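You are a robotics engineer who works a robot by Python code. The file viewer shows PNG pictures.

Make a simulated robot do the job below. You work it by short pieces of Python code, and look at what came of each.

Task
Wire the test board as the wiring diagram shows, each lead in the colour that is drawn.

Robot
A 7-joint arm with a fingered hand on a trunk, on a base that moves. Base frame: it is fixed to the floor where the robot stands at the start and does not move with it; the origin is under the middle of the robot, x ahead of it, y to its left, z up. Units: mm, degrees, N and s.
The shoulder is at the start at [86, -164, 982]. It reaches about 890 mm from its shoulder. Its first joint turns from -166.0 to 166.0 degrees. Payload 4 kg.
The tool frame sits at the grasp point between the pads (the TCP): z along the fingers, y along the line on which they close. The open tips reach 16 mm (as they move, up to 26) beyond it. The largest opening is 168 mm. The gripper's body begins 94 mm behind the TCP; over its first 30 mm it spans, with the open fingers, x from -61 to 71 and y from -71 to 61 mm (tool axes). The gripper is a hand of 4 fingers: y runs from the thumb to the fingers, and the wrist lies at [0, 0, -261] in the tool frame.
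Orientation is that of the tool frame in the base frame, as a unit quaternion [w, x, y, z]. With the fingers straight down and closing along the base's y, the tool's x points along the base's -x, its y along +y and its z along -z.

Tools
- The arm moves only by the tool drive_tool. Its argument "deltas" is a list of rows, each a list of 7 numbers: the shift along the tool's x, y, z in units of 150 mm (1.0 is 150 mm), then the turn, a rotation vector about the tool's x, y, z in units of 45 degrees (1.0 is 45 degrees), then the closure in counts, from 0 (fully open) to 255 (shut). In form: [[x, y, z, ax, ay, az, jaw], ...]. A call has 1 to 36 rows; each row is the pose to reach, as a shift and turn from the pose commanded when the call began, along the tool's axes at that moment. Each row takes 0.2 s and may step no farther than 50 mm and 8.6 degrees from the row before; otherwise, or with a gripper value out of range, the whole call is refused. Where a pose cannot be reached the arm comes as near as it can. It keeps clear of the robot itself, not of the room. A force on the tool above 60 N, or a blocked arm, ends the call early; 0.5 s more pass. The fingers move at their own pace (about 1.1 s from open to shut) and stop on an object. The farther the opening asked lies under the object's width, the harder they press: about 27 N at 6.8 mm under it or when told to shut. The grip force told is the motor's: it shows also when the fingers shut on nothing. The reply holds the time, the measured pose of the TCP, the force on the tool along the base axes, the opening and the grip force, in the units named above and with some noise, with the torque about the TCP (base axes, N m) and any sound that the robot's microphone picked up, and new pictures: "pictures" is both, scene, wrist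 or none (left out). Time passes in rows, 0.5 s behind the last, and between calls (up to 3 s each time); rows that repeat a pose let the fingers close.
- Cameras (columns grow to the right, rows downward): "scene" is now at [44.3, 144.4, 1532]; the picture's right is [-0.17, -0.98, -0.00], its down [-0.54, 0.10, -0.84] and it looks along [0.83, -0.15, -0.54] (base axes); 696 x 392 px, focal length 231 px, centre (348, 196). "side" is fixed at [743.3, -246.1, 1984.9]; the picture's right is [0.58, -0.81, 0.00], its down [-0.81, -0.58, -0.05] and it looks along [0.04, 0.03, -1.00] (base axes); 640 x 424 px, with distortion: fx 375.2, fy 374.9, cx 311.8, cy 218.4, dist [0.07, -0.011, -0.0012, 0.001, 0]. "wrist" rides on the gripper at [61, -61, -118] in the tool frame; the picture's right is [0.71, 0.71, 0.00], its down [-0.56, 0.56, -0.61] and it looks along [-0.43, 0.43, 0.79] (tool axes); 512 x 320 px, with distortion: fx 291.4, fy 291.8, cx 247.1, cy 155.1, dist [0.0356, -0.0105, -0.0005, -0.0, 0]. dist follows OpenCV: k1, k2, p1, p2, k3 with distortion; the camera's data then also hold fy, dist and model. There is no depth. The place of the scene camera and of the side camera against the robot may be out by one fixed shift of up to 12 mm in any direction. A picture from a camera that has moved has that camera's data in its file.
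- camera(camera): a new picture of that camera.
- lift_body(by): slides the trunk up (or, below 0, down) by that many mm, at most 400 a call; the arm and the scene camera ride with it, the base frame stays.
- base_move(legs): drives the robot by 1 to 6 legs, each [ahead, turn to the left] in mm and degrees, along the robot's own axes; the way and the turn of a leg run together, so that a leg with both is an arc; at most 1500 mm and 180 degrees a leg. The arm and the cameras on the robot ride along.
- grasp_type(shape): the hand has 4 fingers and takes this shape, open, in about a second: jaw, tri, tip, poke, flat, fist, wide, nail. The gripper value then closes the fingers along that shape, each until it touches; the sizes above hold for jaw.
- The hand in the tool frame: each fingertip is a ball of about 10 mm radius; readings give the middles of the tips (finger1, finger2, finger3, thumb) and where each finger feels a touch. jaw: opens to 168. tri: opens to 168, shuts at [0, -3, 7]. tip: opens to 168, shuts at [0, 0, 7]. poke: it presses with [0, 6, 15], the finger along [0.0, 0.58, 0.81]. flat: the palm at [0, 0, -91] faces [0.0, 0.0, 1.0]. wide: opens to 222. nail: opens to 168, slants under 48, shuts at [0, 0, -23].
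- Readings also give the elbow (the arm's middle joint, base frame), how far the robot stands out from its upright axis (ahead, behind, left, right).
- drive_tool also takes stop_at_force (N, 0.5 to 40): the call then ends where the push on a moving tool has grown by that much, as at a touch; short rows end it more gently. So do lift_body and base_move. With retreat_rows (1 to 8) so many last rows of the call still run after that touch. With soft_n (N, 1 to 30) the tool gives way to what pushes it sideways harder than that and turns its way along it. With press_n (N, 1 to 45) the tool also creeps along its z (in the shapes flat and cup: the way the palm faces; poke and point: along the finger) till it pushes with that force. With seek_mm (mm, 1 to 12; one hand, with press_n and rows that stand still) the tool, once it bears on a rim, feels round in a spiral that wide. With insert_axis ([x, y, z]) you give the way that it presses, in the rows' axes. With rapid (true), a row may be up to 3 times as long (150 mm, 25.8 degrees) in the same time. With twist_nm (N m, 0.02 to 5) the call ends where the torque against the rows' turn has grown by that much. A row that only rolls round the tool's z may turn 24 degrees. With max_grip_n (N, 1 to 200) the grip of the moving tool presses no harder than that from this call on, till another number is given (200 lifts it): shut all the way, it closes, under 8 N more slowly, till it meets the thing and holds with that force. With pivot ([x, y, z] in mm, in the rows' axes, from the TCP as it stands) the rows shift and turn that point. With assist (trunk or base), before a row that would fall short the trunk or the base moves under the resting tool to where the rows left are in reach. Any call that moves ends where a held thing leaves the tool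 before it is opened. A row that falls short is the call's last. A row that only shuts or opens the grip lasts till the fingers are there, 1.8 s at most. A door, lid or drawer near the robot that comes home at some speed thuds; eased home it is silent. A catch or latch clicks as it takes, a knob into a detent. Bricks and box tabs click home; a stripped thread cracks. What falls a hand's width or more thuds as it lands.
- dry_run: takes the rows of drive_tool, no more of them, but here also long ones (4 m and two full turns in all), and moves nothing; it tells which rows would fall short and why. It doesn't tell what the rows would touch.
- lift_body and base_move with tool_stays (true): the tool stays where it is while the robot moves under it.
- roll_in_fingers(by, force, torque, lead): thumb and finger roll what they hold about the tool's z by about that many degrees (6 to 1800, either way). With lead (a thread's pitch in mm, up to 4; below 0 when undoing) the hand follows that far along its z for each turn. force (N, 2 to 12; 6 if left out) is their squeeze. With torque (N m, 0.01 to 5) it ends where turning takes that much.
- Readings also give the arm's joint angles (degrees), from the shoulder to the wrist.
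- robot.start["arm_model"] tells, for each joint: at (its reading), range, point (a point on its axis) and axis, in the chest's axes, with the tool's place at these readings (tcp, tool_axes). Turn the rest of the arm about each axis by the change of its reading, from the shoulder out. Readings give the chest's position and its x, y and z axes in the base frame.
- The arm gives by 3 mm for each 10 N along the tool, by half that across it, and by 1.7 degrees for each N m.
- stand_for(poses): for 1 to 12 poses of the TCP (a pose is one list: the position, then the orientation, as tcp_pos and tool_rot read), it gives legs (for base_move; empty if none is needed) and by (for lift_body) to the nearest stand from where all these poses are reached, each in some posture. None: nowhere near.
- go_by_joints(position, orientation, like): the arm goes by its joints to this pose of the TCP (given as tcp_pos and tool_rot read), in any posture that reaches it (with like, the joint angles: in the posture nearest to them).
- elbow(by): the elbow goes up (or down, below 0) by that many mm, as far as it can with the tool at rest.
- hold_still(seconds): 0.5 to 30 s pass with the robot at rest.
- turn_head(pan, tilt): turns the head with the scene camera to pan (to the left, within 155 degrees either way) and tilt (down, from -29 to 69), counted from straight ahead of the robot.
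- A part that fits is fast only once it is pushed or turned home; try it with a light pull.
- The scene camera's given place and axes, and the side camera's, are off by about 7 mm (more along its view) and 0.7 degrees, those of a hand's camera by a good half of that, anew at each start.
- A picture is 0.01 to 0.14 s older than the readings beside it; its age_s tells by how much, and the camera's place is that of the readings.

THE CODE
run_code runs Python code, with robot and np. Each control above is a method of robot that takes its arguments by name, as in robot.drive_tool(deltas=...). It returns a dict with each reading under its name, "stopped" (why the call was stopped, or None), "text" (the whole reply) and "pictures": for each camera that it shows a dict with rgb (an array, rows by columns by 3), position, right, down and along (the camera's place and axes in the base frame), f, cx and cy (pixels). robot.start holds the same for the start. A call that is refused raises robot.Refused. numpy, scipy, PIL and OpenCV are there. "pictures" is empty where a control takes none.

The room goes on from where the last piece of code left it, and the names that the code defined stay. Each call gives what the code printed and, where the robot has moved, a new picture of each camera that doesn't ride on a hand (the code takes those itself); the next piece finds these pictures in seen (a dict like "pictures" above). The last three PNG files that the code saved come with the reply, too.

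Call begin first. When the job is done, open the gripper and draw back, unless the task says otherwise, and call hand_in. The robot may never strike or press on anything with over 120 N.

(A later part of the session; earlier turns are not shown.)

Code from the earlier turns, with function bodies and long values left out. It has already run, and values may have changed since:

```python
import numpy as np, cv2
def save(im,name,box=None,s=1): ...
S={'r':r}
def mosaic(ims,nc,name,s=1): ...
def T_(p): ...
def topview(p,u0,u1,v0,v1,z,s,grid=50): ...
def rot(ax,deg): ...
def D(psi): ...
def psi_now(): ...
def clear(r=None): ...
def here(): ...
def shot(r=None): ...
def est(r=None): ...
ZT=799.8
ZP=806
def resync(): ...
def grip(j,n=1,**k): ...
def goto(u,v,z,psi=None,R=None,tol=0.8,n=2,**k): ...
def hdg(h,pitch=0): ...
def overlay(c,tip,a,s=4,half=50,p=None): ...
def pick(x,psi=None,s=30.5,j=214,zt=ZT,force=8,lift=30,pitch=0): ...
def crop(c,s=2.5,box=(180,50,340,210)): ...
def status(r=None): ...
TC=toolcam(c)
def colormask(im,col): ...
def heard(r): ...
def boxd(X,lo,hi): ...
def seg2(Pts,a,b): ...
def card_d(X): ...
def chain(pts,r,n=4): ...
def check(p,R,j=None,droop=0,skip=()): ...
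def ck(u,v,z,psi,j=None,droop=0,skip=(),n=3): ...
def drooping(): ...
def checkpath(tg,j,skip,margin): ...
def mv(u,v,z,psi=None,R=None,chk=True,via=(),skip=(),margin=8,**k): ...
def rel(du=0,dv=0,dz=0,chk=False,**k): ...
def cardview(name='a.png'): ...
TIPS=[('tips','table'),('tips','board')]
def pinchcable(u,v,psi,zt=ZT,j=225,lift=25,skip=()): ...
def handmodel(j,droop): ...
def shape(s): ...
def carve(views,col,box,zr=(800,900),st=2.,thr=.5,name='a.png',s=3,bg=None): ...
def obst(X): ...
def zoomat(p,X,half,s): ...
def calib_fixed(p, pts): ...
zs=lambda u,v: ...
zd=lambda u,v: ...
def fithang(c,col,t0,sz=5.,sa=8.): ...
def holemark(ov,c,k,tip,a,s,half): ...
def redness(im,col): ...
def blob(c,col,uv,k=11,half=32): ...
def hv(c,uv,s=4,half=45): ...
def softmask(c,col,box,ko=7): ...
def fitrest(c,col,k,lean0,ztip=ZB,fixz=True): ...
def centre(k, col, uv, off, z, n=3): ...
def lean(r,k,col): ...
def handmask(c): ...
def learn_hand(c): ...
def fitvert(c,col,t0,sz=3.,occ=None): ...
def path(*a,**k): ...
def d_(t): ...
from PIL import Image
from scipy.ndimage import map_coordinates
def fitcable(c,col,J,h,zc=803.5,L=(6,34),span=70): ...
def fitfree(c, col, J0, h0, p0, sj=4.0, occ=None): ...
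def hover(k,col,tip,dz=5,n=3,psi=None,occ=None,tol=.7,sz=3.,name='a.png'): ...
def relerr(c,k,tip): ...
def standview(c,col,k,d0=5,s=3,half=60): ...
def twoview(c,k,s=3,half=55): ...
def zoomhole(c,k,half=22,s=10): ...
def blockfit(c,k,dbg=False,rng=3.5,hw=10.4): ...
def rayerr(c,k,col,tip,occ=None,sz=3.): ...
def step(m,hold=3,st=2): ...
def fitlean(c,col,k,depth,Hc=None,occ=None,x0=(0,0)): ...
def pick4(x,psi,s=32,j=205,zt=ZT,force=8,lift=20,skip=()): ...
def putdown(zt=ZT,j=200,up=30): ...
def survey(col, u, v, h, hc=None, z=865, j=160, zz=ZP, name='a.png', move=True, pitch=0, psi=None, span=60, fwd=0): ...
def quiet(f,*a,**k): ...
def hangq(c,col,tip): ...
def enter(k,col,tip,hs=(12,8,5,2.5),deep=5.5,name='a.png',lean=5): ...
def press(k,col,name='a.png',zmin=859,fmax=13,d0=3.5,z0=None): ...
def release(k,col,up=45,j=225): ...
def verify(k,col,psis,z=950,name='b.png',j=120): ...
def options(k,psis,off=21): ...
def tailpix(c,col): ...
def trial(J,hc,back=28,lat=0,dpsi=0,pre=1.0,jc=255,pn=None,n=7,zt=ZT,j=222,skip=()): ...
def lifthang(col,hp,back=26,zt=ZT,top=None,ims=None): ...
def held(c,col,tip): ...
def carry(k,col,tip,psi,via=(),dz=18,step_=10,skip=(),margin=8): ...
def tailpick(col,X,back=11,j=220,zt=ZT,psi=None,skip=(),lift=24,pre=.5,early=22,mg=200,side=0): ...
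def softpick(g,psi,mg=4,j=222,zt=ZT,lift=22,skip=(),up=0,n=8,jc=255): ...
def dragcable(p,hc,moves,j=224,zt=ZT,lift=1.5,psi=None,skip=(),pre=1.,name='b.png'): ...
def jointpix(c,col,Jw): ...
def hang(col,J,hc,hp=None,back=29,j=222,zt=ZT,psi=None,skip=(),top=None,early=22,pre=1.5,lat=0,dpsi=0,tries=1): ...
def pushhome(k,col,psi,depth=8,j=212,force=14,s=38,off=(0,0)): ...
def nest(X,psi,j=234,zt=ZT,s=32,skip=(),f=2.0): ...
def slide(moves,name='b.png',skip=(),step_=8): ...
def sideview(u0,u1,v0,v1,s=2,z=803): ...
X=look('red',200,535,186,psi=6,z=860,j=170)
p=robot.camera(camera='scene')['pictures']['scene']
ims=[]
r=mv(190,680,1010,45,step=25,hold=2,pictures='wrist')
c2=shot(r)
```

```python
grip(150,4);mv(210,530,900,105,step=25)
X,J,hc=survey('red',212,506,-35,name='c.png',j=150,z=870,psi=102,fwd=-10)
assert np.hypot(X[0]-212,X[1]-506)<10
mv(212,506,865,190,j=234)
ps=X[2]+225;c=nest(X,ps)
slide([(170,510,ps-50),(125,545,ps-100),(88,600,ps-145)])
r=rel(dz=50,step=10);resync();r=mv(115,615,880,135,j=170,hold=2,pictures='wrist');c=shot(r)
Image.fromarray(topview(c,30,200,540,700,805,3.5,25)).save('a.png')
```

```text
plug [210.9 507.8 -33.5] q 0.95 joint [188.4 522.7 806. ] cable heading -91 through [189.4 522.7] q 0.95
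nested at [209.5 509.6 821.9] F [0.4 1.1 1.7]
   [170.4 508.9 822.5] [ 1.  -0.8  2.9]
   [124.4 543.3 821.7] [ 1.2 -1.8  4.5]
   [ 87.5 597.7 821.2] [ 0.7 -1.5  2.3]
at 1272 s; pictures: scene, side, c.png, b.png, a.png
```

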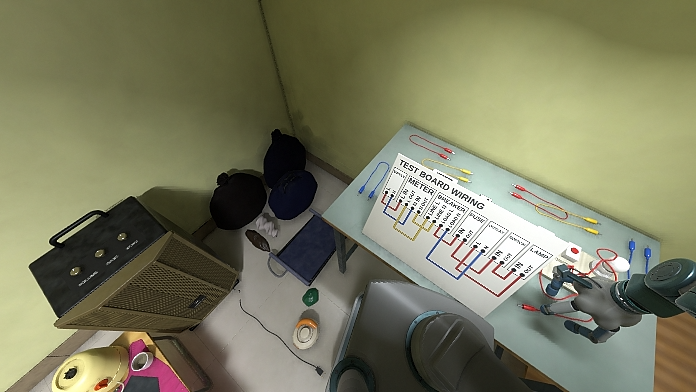

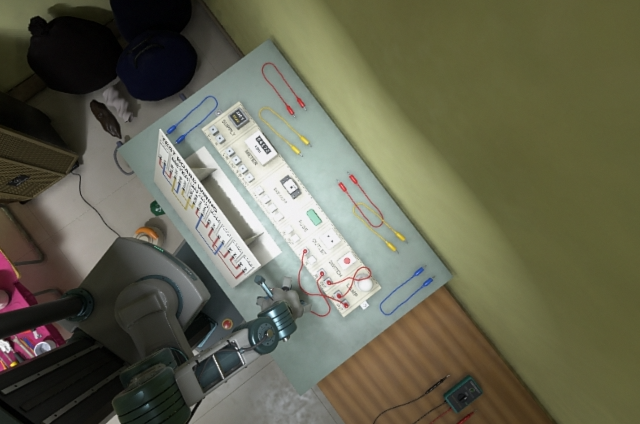

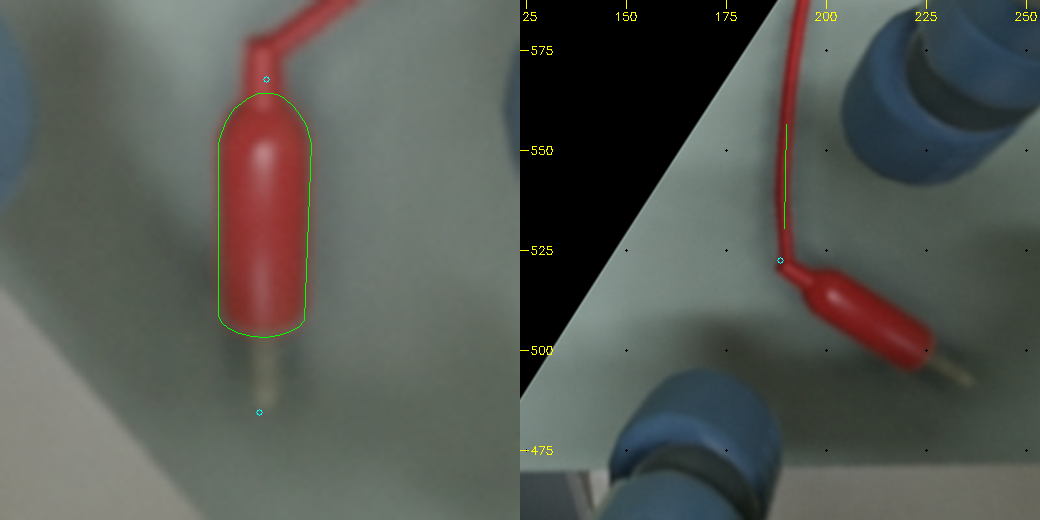

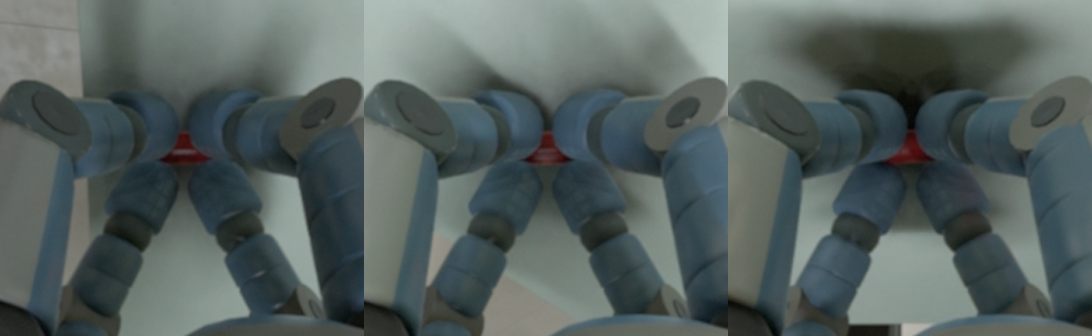

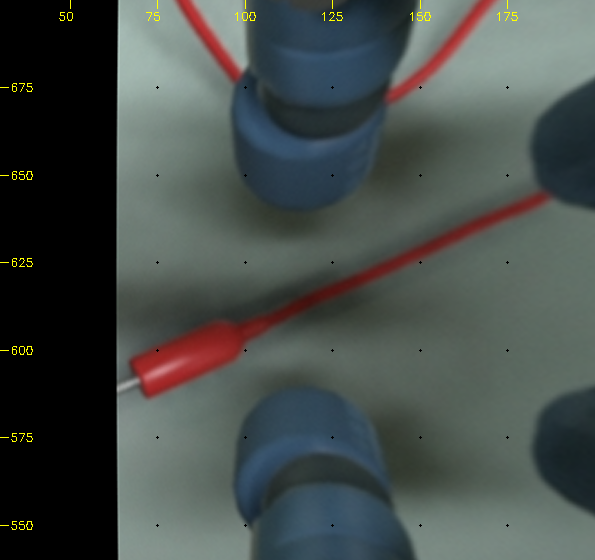

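```python
X,J,hc=survey('red',84,597,201,204,name='b.png',j=170,z=870)
tip=hang('red',J,hc,X[2])
```

```text
Traceback (most recent call last):
  File "code169", line 2, in <module>
    X,J,hc=survey('red',84,597,201,204,name='b.png',j=170,z=870)
           ~~~~~~^^^^^^^^^^^^^^^^^^^^^^^^^^^^^^^^^^^^^^^^^^^^^^^
  File "code130", line 10, in survey
    m=np.array([u,v,0])-15*T_(hdg(h))+(fwd+8)*T_(hdg(psi+45));r=mv(m[0],m[1],z,psi,j=j,hold=2,step=25,pictures='wrist');c=shot(r)
                                                                ~~^^^^^^^^^^^^^^^^^^^^^^^^^^^^^^^^^^^^^^^^^^^^^^^^^^^^^
  File "code67", line 69, in mv
    if w[0]<0: raise Short('would touch: '+str(w))
               ^^^^^^^^^^^^^^^^^^^^^^^^^^^^^^^^^^^
Short: would touch: (-3.0, 'cam', 'card', array([105.3, 608.6, 876. ]))
at 1272 s; pictures: none, as the robot has not moved
```

```python
X,J,hc=survey('red',84,597,201,204,name='b.png',j=170,z=875,fwd=-22,psi=150)
tip=hang('red',J,hc,150)
```

```text
plug [ 82.8 597.4 203.9] q 0.96 joint [107.5 608.4 806. ] cable heading 204 through [107.5 608.4] q 0.94
seated at [133.9 621.5 817.6] F6.0 | shut z820.0 F12.3 [[10, 0, 10], [0, 8, 7], [-10, 0, 10], [0, -8, 9]]
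NOT HANGING tip [ 24.2 -30.3  74.3] offset 38.8 q [1.  0.5] at [122.2 628.  893. ] [[10, 0, 10], [0, 8, 8], [-10, 1, 9], [0, -8, 9]]
at 1284 s; pictures: scene, side, b.png, a.png
```

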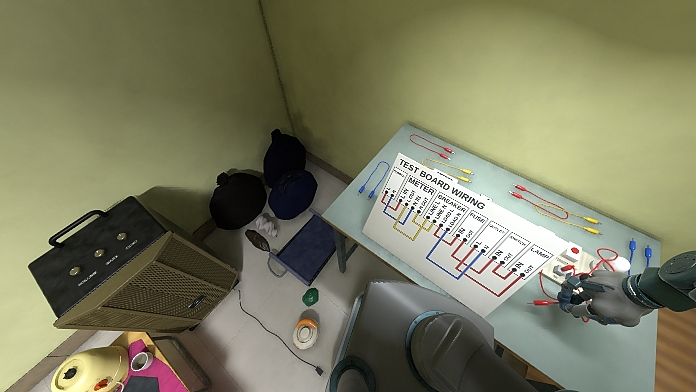

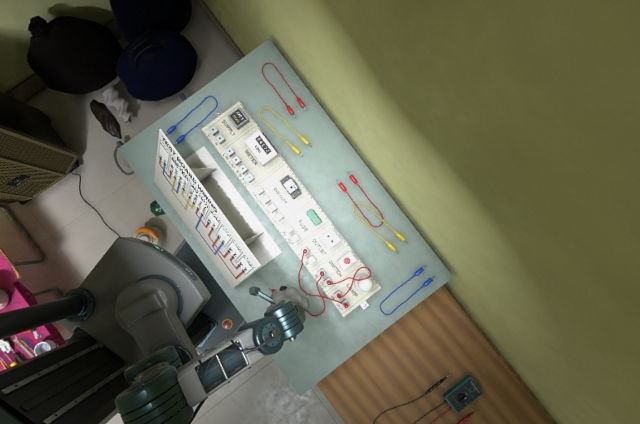

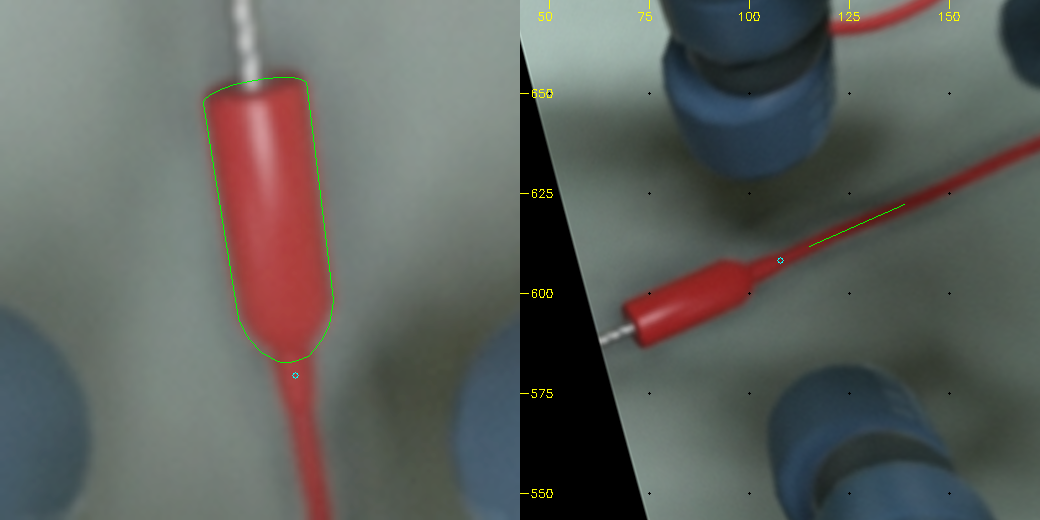

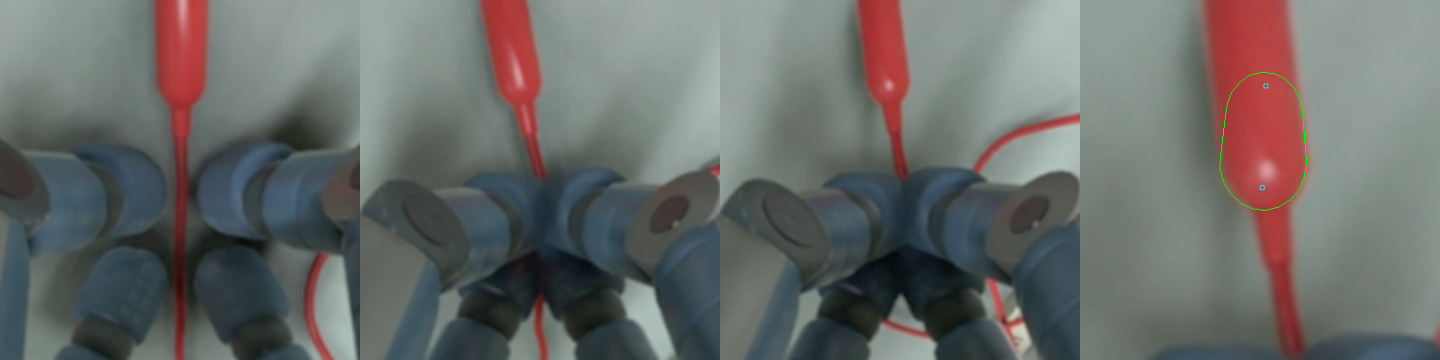

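```python
r=mv(*(here()[:2]),823,chk=False,step=6);ims=[]
s_=T_(hdg(204-90))*26
c=step(s_,1,4);ims.append(crop(c,2,(150,0,350,200)))
c=step([0,0,24],1,4);ims.append(crop(c,2,(150,0,350,200)))
tip=lifthang('red',240,27,ims=ims)
```

```text
NOT HANGING tip [ 34.6 -30.5  75.3] offset 46.1 q [0.8 0.3] at [103.  638.6 891.5] [[10, 0, 10], [0, 9, 8], [-10, 0, 9], [0, -8, 9]]
at 1293 s; pictures: scene, side, a.png
```

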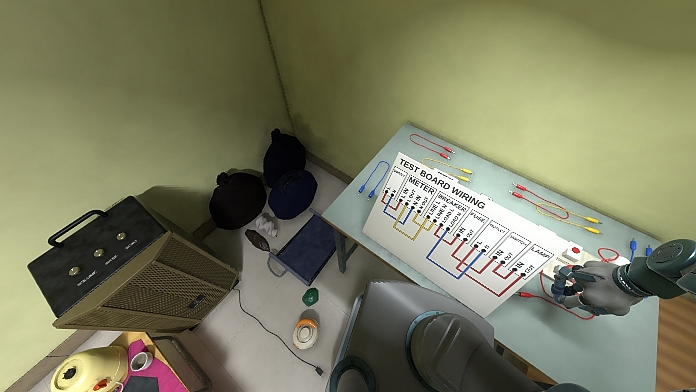

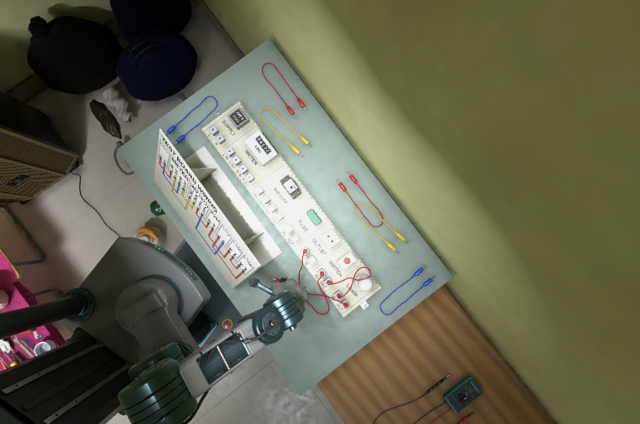

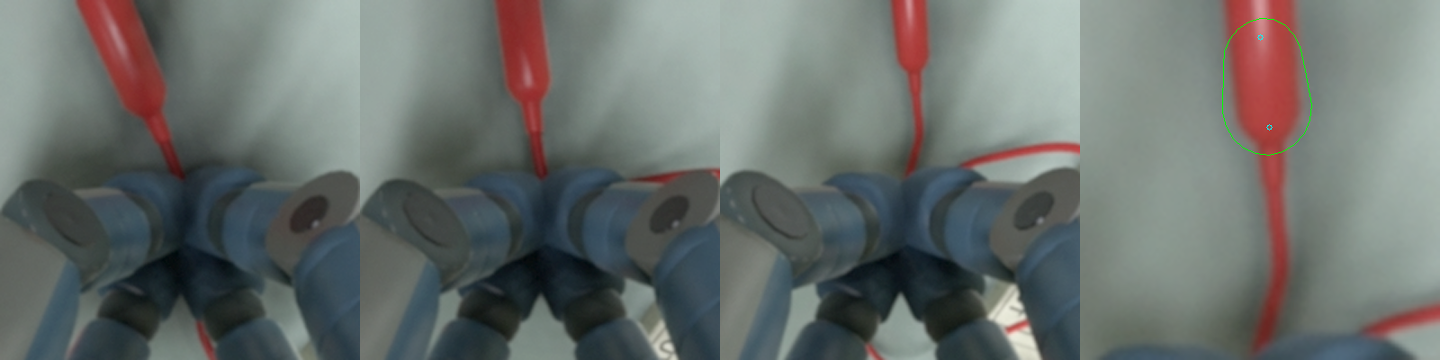

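```python
def near(psi,lo=-20,hi=285):
    # the diagonal direction nearest to the hand's present one
    c_=[psi+90*i for i in range(-6,7) if lo<=psi+90*i<=hi];return c_
def kink(X,dh,psi=None,shift=(0,0),zt=ZT,skip=(),n=3,up=50):
    if psi is None:
        psi=min([p for p in near(X[2]+45) if -20<=p+dh<=285],key=lambda p:abs(p-psi_now()))
    c=nest(X,psi,zt=zt,skip=skip);Jt=X[:2]-27*T_(hdg(X[2]))[:2];mvs=[]
    for i in range(1,n+1):
        p=Jt+np.array(shift)*i/n+25*T_(hdg(X[2]+dh*i/n))[:2];mvs.append((p[0],p[1],psi+dh*i/n))
    quiet(slide,mvs,'c.png',skip);r=rel(dz=up,step=8,hold=1);resync()
    return np.array([*(Jt+shift+27*T_(hdg(X[2]+dh))[:2]),X[2]+dh])
def findplug(c,col,box,z=ZP,s=2):
    u0,u1,v0,v1=box;im=topview(c,u0,u1,v0,v1,z,s,0);m=(colormask(im,col)>.5).astype(np.uint8)
    m[im.sum(2)<25]=0
    o=cv2.morphologyEx(cv2.morphologyEx(m,cv2.MORPH_CLOSE,np.ones((3,3),np.uint8)),cv2.MORPH_OPEN,cv2.getStructuringElement(cv2.MORPH_ELLIPSE,(8*s+1,8*s+1)))
    n,l,st,ce=cv2.connectedComponentsWithStats(o);out=[]
    for i in range(1,n):
        if st[i,4]<150*s*s: continue
        ys,xs=np.nonzero(l==i);w,v=np.linalg.eigh(np.cov(xs,-ys));a=v[:,1]
        val=[]
        for sg in (1,-1):
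            P=np.array([ce[i]+sg*np.array([a[0],-a[1]])*d*s for d in (19,21,23)]);val.append(map_coordinates(m.astype(float),[P[:,1],P[:,0]],order=1).mean())
        if val[0]>val[1]:a=-a
        out.append(np.array([u0+ce[i][0]/s+2*a[0],v1-ce[i][1]/s+2*a[1],np.degrees(np.arctan2(a[1],a[0]))%360]))
    return out
r=grip(160,4);r=mv(105,620,890,135,hold=2,pictures='wrist');c=shot(r)
r=mv(95,600,900,60,hold=2,pictures='wrist');c2=shot(r)
print(findplug(c,'red',(20,180,540,700)),findplug(c2,'red',(20,180,540,700)))
mosaic([topview(cc,20,180,540,700,806,3.5,25) for cc in (c,c2)],2,'a.png')
```

```text
Traceback (most recent call last):
  File "code172", line 27, in <module>
    r=grip(160,4);r=mv(105,620,890,135,hold=2,pictures='wrist');c=shot(r)
                    ~~^^^^^^^^^^^^^^^^^^^^^^^^^^^^^^^^^^^^^^^^^
  File "code67", line 69, in mv
    if w[0]<0: raise Short('would touch: '+str(w))
               ^^^^^^^^^^^^^^^^^^^^^^^^^^^^^^^^^^^
Short: would touch: (-7.4, 'cam', 'card', array([105., 620., 890.]))
at 1297 s; pictures: scene, side
```

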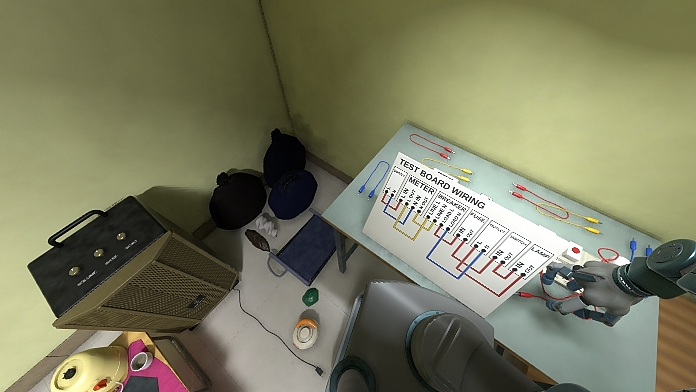

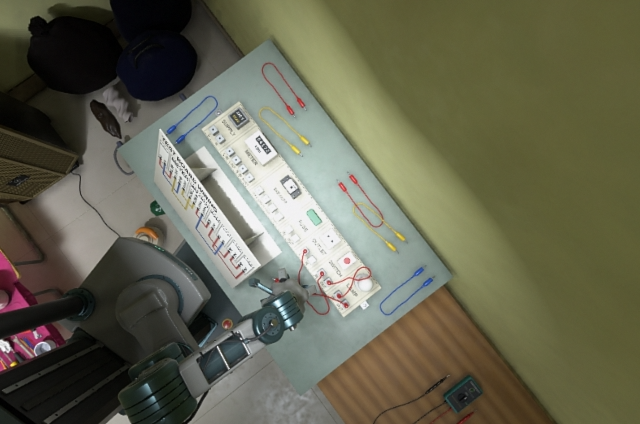

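```python
r=mv(135,635,890,150,chk=False,step=8);r=mv(120,615,890,100)
r=mv(100,600,890,70,hold=2,pictures='wrist',j=130);c2=shot(r)
print(findplug(c2,'red',(20,180,540,700)))
Image.fromarray(np.hstack([topview(c2,20,180,540,700,806,3.5,25),sideview(-60,260,480,800,1.75)])).save('a.png')
```

```text
[array([ 61.6, 624.4, 208.4])]
at 1302 s; pictures: scene, side, a.png
```

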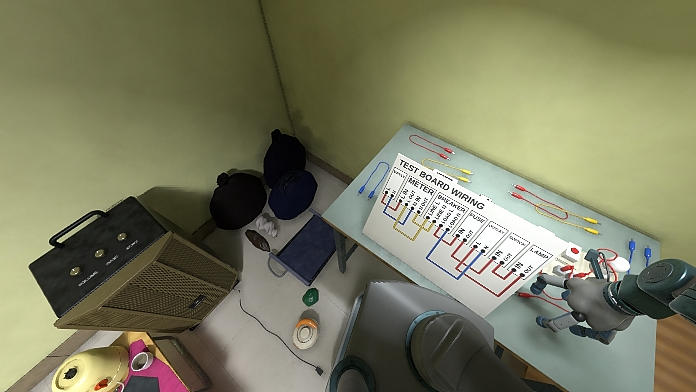

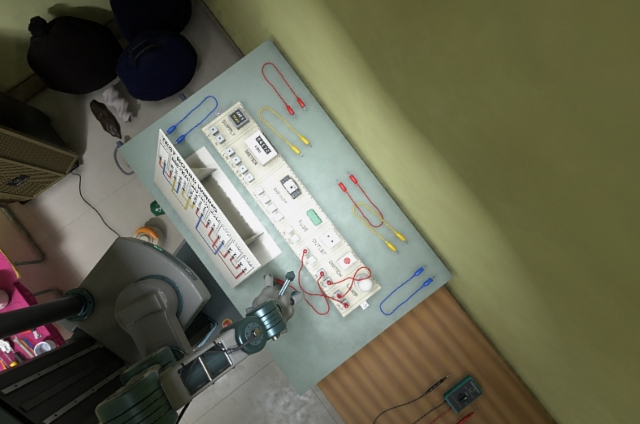

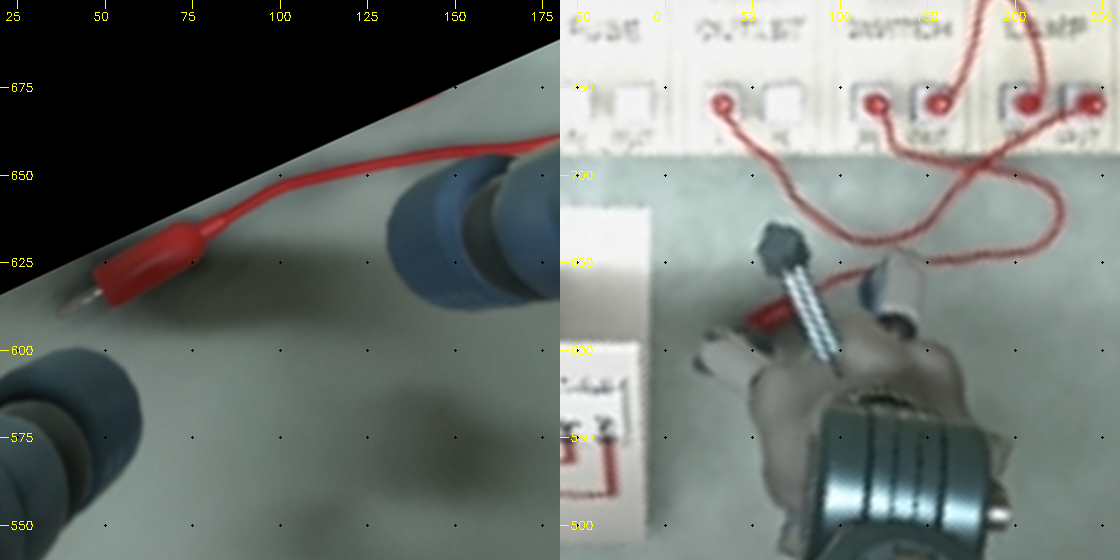

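```python
X=findplug(c2,'red',(20,180,540,700))[0]
X2=kink(X,-85,psi=X[2]-135,shift=(28,-38),n=4)
X,J,hc=survey('red',*X2,hc=205,name='b.png',j=150,z=870,psi=100)
```

```text
nested at [ 63.1 624.9 821.8] F [0.1 0.  0.8]
Traceback (most recent call last):
  File "code172", line 11, in kink
    quiet(slide,mvs,'c.png',skip);r=rel(dz=up,step=8,hold=1);resync()
    ~~~~~^^^^^^^^^^^^^^^^^^^^^^^^
  File "code131", line 4, in quiet
    with contextlib.redirect_stdout(io.StringIO()): return f(*a,**k)
                                                           ~^^^^^^^^
  File "code162", line 10, in slide
    r=mv(w[0],w[1],here()[2],*w[2:],step=step_,ang=4,skip=TIPS+list(skip),pictures='wrist',hold=1);ims.append(crop(shot(r),1.4,(120,20,380,260)));print('  ',est(),T_(r['force']))
  File "code67", line 71, in mv
    if not t.startswith('every row'): raise Short(t[:330])
                                      ^^^^^^^^^^^^^^^^^^^^
Short: would fall short: row 1 (row 1: joint 4, 7 at its end (1 is at the shoulder); short by 3.0 mm and 7.0 degrees; another posture of the arm reaches the last pose; with assist the robot looks for a place from which the rows are in reach)
fingertips at the last pose, as now bent (base frame): [[555.0, -295.0, 815.0], [548.0, -273.0,
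at 1312 s; pictures: scene, side
```

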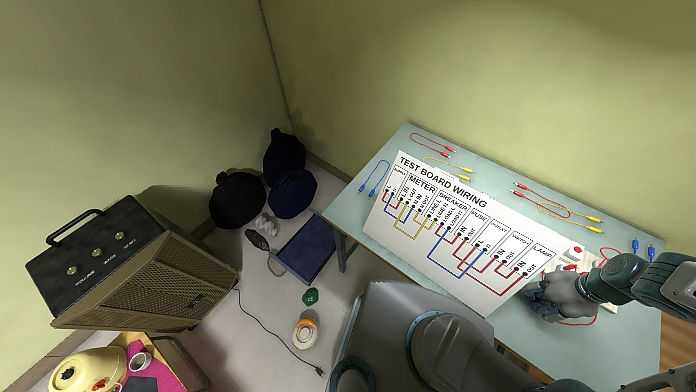

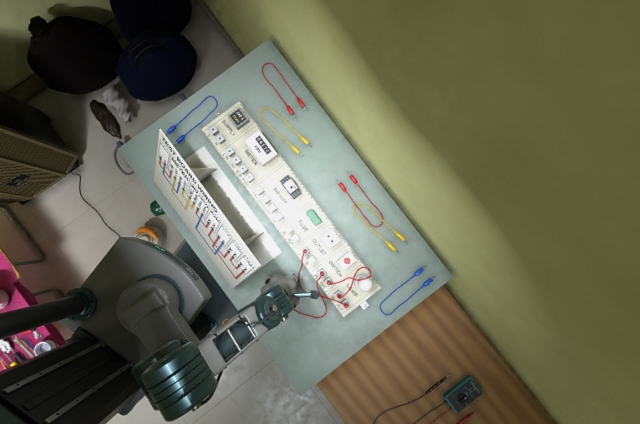

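```python
print(S['r']['joint angles'],S['r'].get('trunk travel left (down, up)'),psi_now(),est())
r=rel(dz=50,step=8,hold=1);resync();mv(110,620,875,60,j=150)
X,J,hc=survey('red',85,625,145,hc=205,name='b.png',j=150,z=870,psi=95,fwd=-10)
```

```text
[107.5, -86.1, 21.2, 131.3, 0.1, 27.3, 165.7] [-581.0, 9.0] 9.608294134569597 [ 86.3 622.2 822.9]
plug [ 79.2 628.5 193.2] q 0.98 joint [105.4 634.6 806. ] cable heading 191 through [105.4 635.1] q 0.95
at 1317 s; pictures: scene, side, b.png
```

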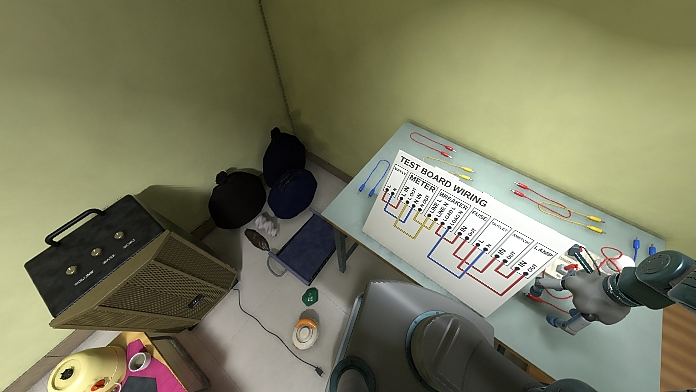

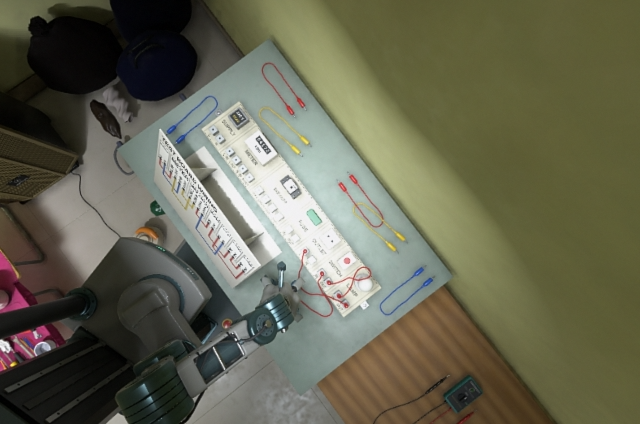

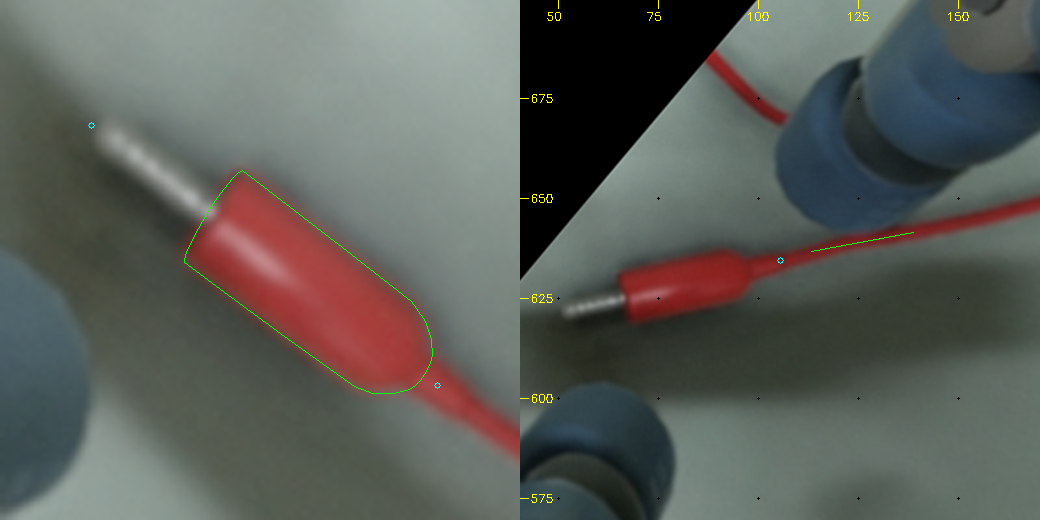

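```python
def rollplug(X,psi,side=1,travel=34,zt=ZT,skip=(),s=32):
    a=T_(hdg(X[2]))[:2];n=np.array([-a[1],a[0]])*side;g=X[:2]-(s-30)*a-n*8
    goto(g[0],g[1],zt+42,psi,j=252,step=15,hold=2,skip=TIPS+list(skip),tol=.7)
    r=quiet(mv,g[0],g[1],zt+22,chk=False,step=3,stop_at_force=1.5);z=est()[2]
    p=g+n*travel;r=quiet(mv,p[0],p[1],here()[2]-.5,chk=False,step=3,pictures='wrist');print('rolled at z',z,est(),T_(r['force']))
    r=rel(dz=40,step=8,hold=1);resync()
rollplug(X,X[2]-135,side=1)
r=mv(100,605,880,80,j=140,hold=2,pictures='wrist');c=shot(r);print(findplug(c,'red',(20,180,540,700)))
Image.fromarray(topview(c,20,180,540,700,806,3.5,25)).save('a.png')
```

```text
rolled at z 831.6024445350768 [ 86.4 603.7 831.6] [-1.1  0.4  0.3]
[array([ 80.4, 619.5, 196.9])]
at 1327 s; pictures: scene, side, a.png
```

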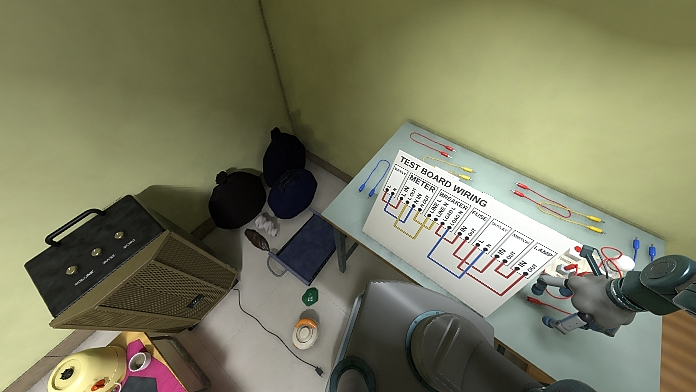

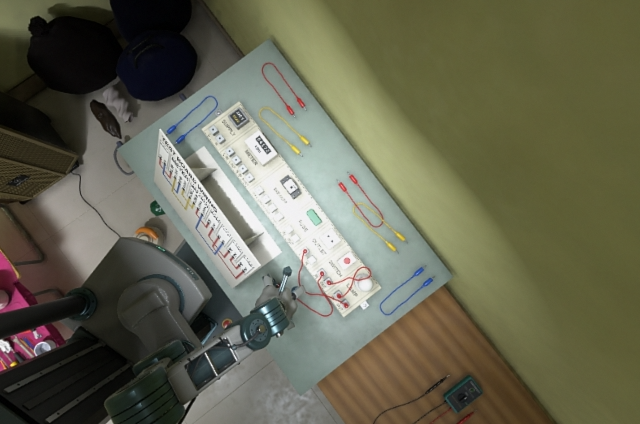

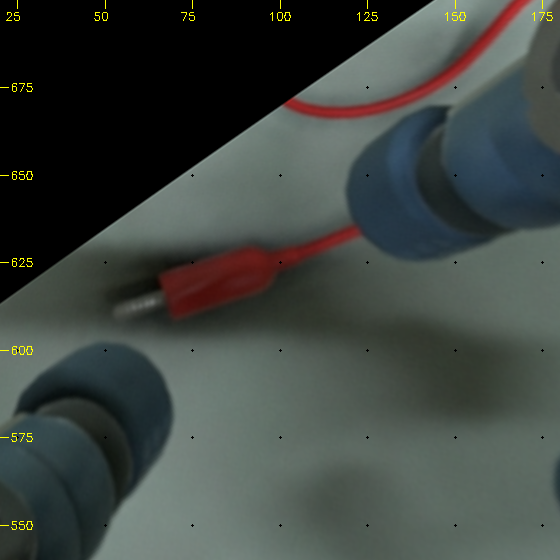

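```python
def lifthang(col,hp,back=26,zt=ZT,top=None,ims=None,fw=14):
    ims=ims or []
    f=T_(hdg(hp))*fw
    r=rel(f[0],f[1],(top or zt+92)-here()[2],chk=True,step=7,hold=5,pictures='wrist',margin=4,skip=TIPS);c=shot(r);ims.append(crop(c,2,(150,0,350,200)))
    tip,gv=quiet(fitvert,c,col,np.array([back*.68,-back*.68,74.]),1.);q=hangq(c,col,tip)
    ok=q[0]>.7 and q[1]<.24 and abs(np.hypot(*tip[:2])-back)<9
    print('hanging' if ok else 'NOT HANGING','tip',tip,'offset',np.hypot(*tip[:2]).round(1),'q',np.round(q,2),'at',est(),np.round(S['r']['fingertips']).astype(int).tolist())
    ims.append(overlay(c,tip,gv,4,50,p=TC));mosaic(ims,len(ims),'a.png',.9);S['ok']=ok
    return tip
X,J,hc=survey('red',80.4,619.5,197,name='b.png',j=170,z=872,fwd=-24,psi=140)
tip=hang('red',J,hc,120,back=28)
```

```text
Traceback (most recent call last):
  File "code177", line 11, in <module>
    X,J,hc=survey('red',80.4,619.5,197,name='b.png',j=170,z=872,fwd=-24,psi=140)
           ~~~~~~^^^^^^^^^^^^^^^^^^^^^^^^^^^^^^^^^^^^^^^^^^^^^^^^^^^^^^^^^^^^^^^
  File "code130", line 10, in survey
    m=np.array([u,v,0])-15*T_(hdg(h))+(fwd+8)*T_(hdg(psi+45));r=mv(m[0],m[1],z,psi,j=j,hold=2,step=25,pictures='wrist');c=shot(r)
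                                                                ~~^^^^^^^^^^^^^^^^^^^^^^^^^^^^^^^^^^^^^^^^^^^^^^^^^^^^^
  File "code67", line 69, in mv
    if w[0]<0: raise Short('would touch: '+str(w))
               ^^^^^^^^^^^^^^^^^^^^^^^^^^^^^^^^^^^
Short: would touch: (-1.4000000000000004, 'cam', 'card', array([109.9, 623.7, 872.6]))
at 1327 s; pictures: none, as the robot has not moved
```

```python
X,J,hc=survey('red',80.4,619.5,197,name='b.png',j=150,z=865,fwd=-24,psi=115)
tip=hang('red',J,hc,100,back=28)
```

```text
plug [ 80.6 619.4 198.6] q 0.97 joint [106.2 628.  806. ] cable heading 197 through [106.2 628. ] q 0.95
seated at [134.4 637.  817.2] F2.3 | shut z820.6 F11.7 [[9, 1, 9], [0, 9, 11], [-8, 0, 10], [0, -9, 9]]
NOT HANGING tip [ 21.5 -31.7  73.3] offset 38.3 q [1.  0.6] at [130.3 652.9 893. ] [[9, 0, 9], [0, 9, 11], [-8, 0, 10], [0, -9, 9]]
at 1340 s; pictures: scene, side, b.png, a.png
```

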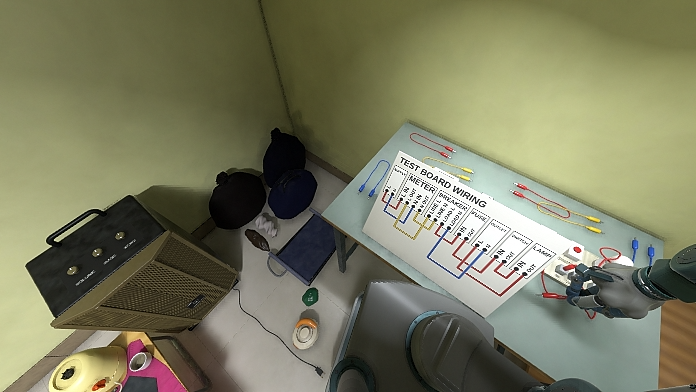

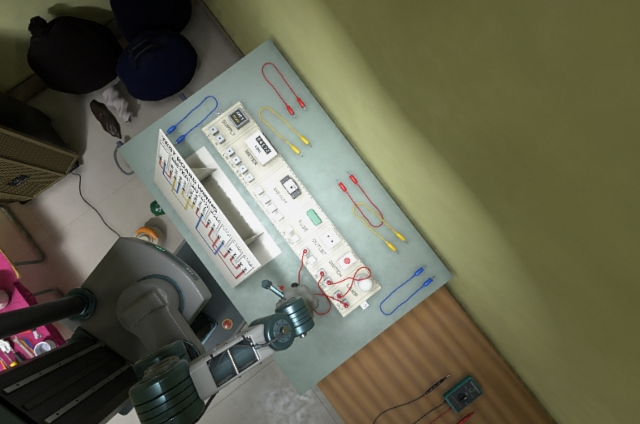

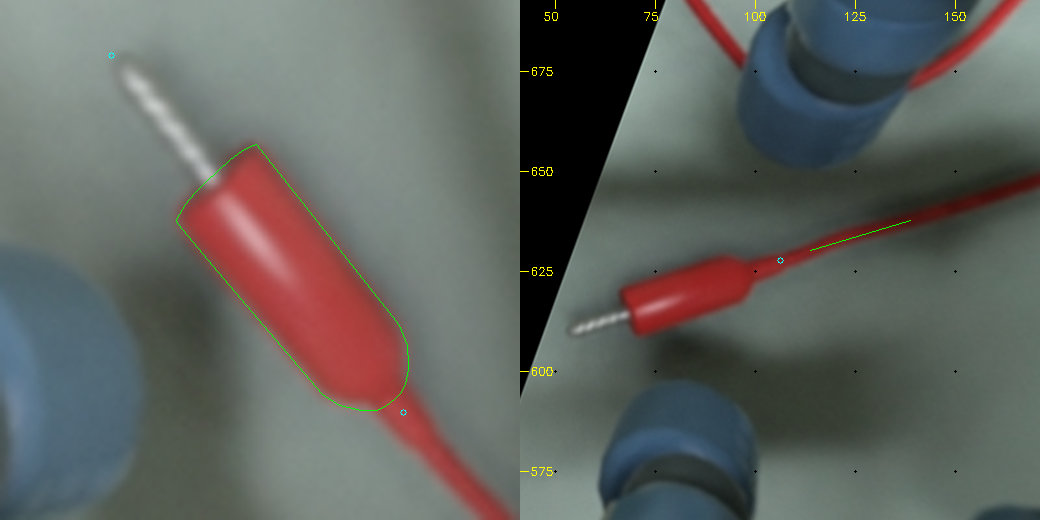

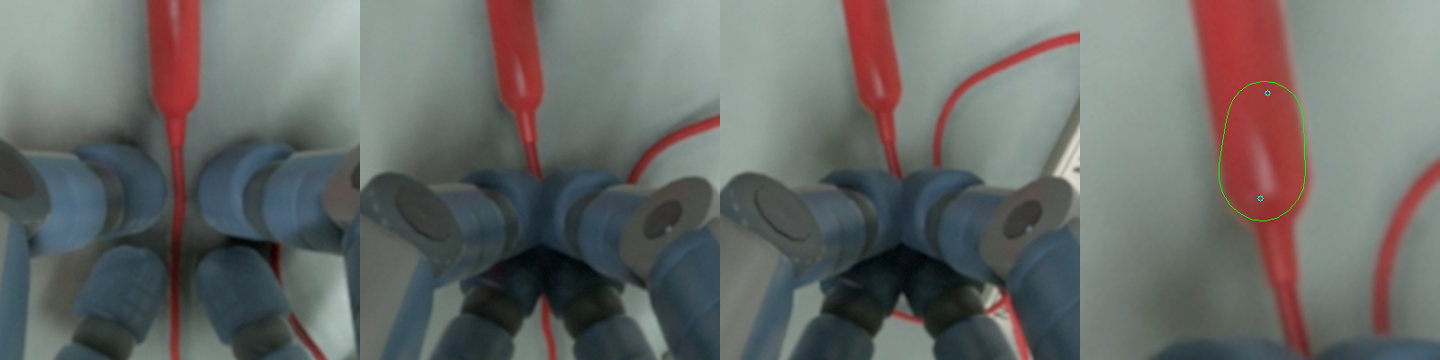

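```python
def Rp(psi,pitch):
    # pitch>0 tips the plug's side down
    a=hdg(psi+45);return rot(np.cross([0,0,1.],a),pitch)@D(psi)
ps=psi_now();ims=[]
r=mv(205,610,852,ps,step=10,hold=1,pictures='wrist');ims.append(crop(shot(r),1.6,(150,0,350,200)))
for pit,z in [(0,836),(15,834),(30,832),(42,832)]:
    r=mv(205,610,z,R=Rp(ps,pit),step=5,ang=3,hold=1,pictures='wrist',skip=TIPS);ims.append(crop(shot(r),1.6,(150,0,350,200)));print(pit,T_(r['force']))
mosaic(ims,5,'a.png',.9)
```

```text
0 [ 0.2  0.3 -0.5]
15 [0.5 0.5 0.9]
30 [ 0.   0.6 -0.5]
42 [-0.5  0.4 -0.6]
at 1348 s; pictures: scene, side, a.png
```

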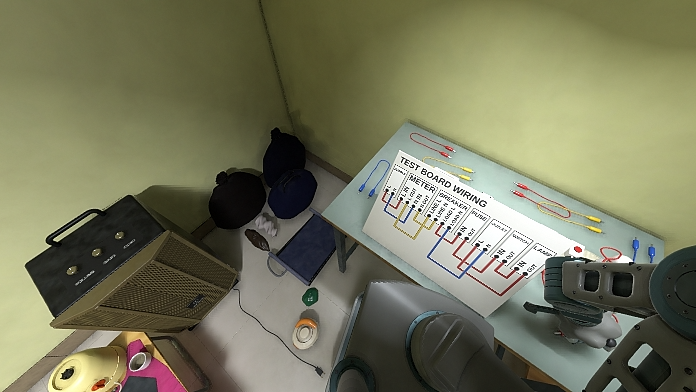

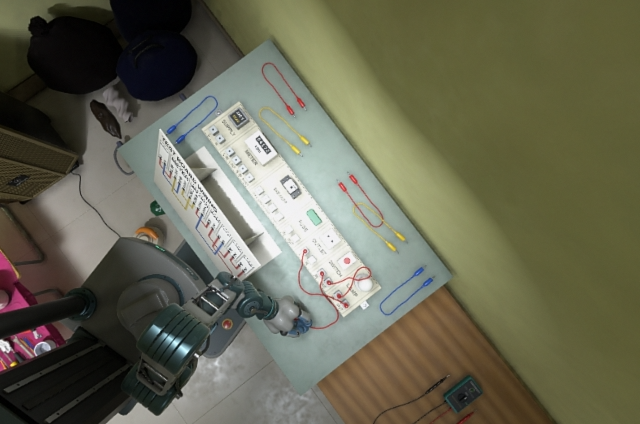

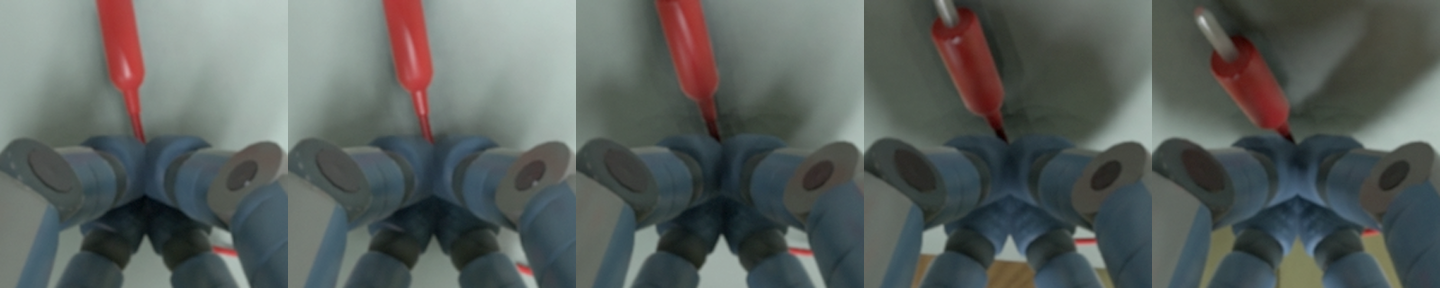

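```python
print(clear());ims=[]
r=mv(205,610,836,ps,step=5,ang=4,hold=1,pictures='wrist',skip=TIPS);ims.append(crop(shot(r),2,(150,0,350,200)))
r=rel(dz=22,step=5,hold=1,pictures='wrist');ims.append(crop(shot(r),2,(150,0,350,200)))
tip=lifthang('red',197,26,ims=ims)
```

```text
{'j2': 189, 'up': 222, 'fore': 24, 'hand': 12}
NOT HANGING tip [ 19.2 -34.2  73.4] offset 39.2 q [1.  0.6] at [192.  606.7 892. ] [[9, 1, 9], [0, 9, 11], [-8, 0, 10], [0, -9, 9]]
at 1355 s; pictures: scene, side, a.png
```

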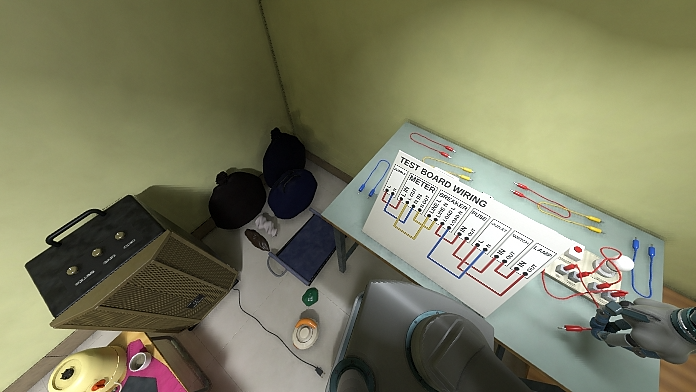

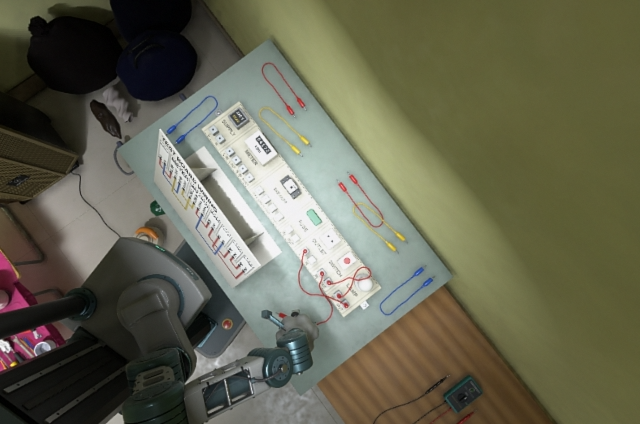

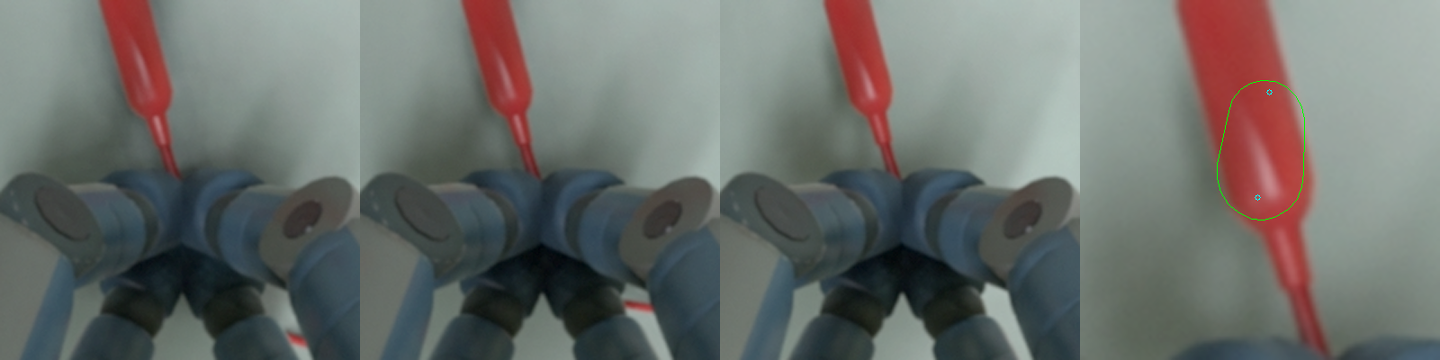

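```python
ims=[];bx=(130,0,370,200)
r=mv(268,590,850,ps,step=10,hold=1)
r=mv(268,590,836,ps,step=5)
r=mv(268,590,829,R=Rp(ps,36),step=5,ang=3,hold=1,pictures='wrist',skip=TIPS);ims.append(crop(shot(r),1.5,bx));print(clear())
f=T_(hdg(ps+45));sd=T_(hdg(ps+45-90))
for m in (sd*15+f*3,sd*15+f*8,sd*10+f*12):
    r=rel(*m,chk=True,step=4,hold=1,pictures='wrist',skip=TIPS);ims.append(crop(shot(r),1.5,bx));print(T_(r['force']),clear())
mosaic(ims,4,'a.png')
```

```text
{'j2': 208, 'up': 256, 'fore': 102, 'hand': 90}
[ 0.7 -0.3  0.1] {'j2': 209, 'up': 251, 'fore': 91, 'hand': 79}
[-0.3 -0.4  0.2] {'j2': 205, 'up': 244, 'fore': 75, 'hand': 63}
[-0.3 -0.8  1.2] {'j2': 202, 'up': 239, 'fore': 60, 'hand': 48}
at 1365 s; pictures: scene, side, a.png
```

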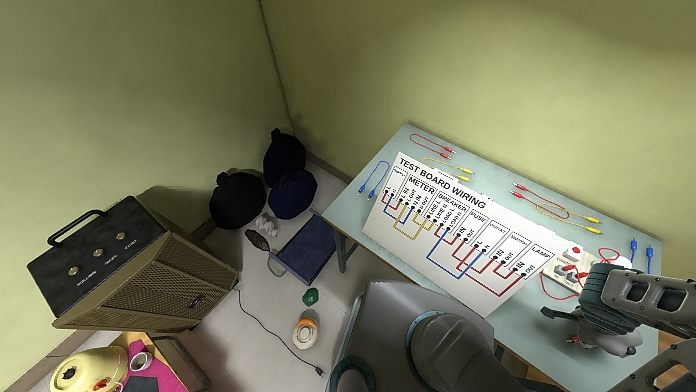

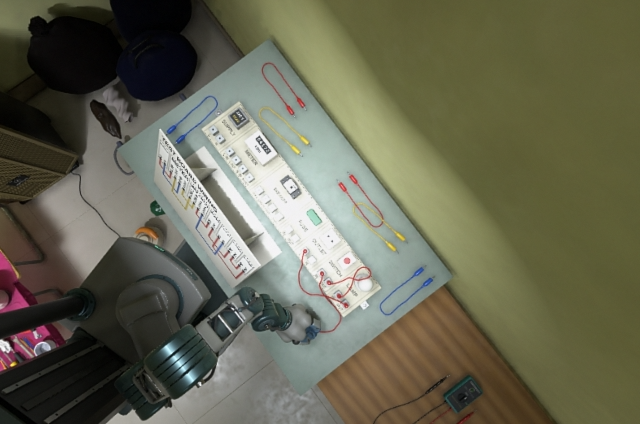

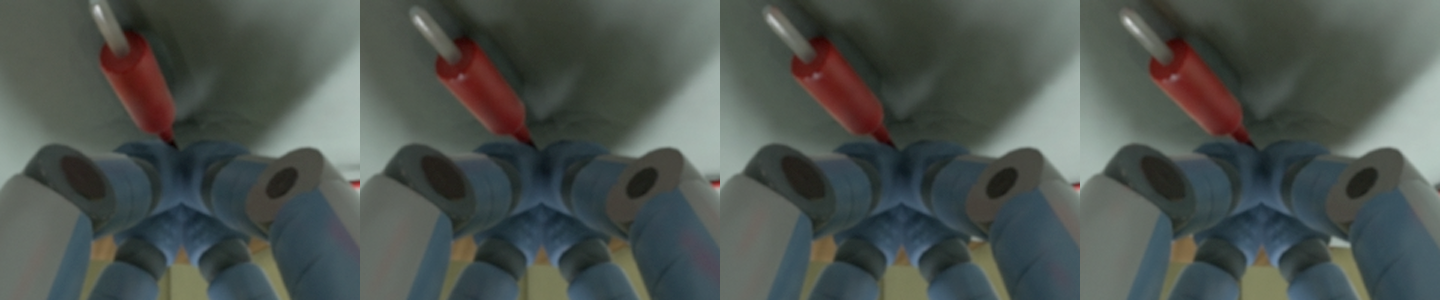

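```python
ims=[]
r=mv(*(here()-[0,0,3]),R=Rp(ps,42),step=4,ang=3,skip=TIPS)
for m in (-sd*20-f*6,-sd*20-f*6,-sd*20-f*6,-sd*15-f*6):
    r=rel(*m,chk=True,step=5,hold=1,pictures='wrist',skip=TIPS);ims.append(crop(shot(r),1.5,bx));print(est(),T_(r['force']),clear())
mosaic(ims,4,'a.png')
```

```text
[245.8 603.9 826.9] [0.6 0.4 0.8] {'j2': 204, 'up': 224, 'fore': 58, 'hand': 46}
[258.6 586.8 825.3] [-0.4 -0.3 -0.2] {'j2': 208, 'up': 230, 'fore': 77, 'hand': 65}
[269.  568.9 824.7] [-1.7 -0.2  0.5] {'j2': 223, 'up': 240, 'fore': 94, 'hand': 82}
[278.3 556.4 825.5] [-0.1  0.4  0.3] {'j2': 226, 'up': 247, 'fore': 108, 'hand': 96}
at 1372 s; pictures: scene, side, a.png
```

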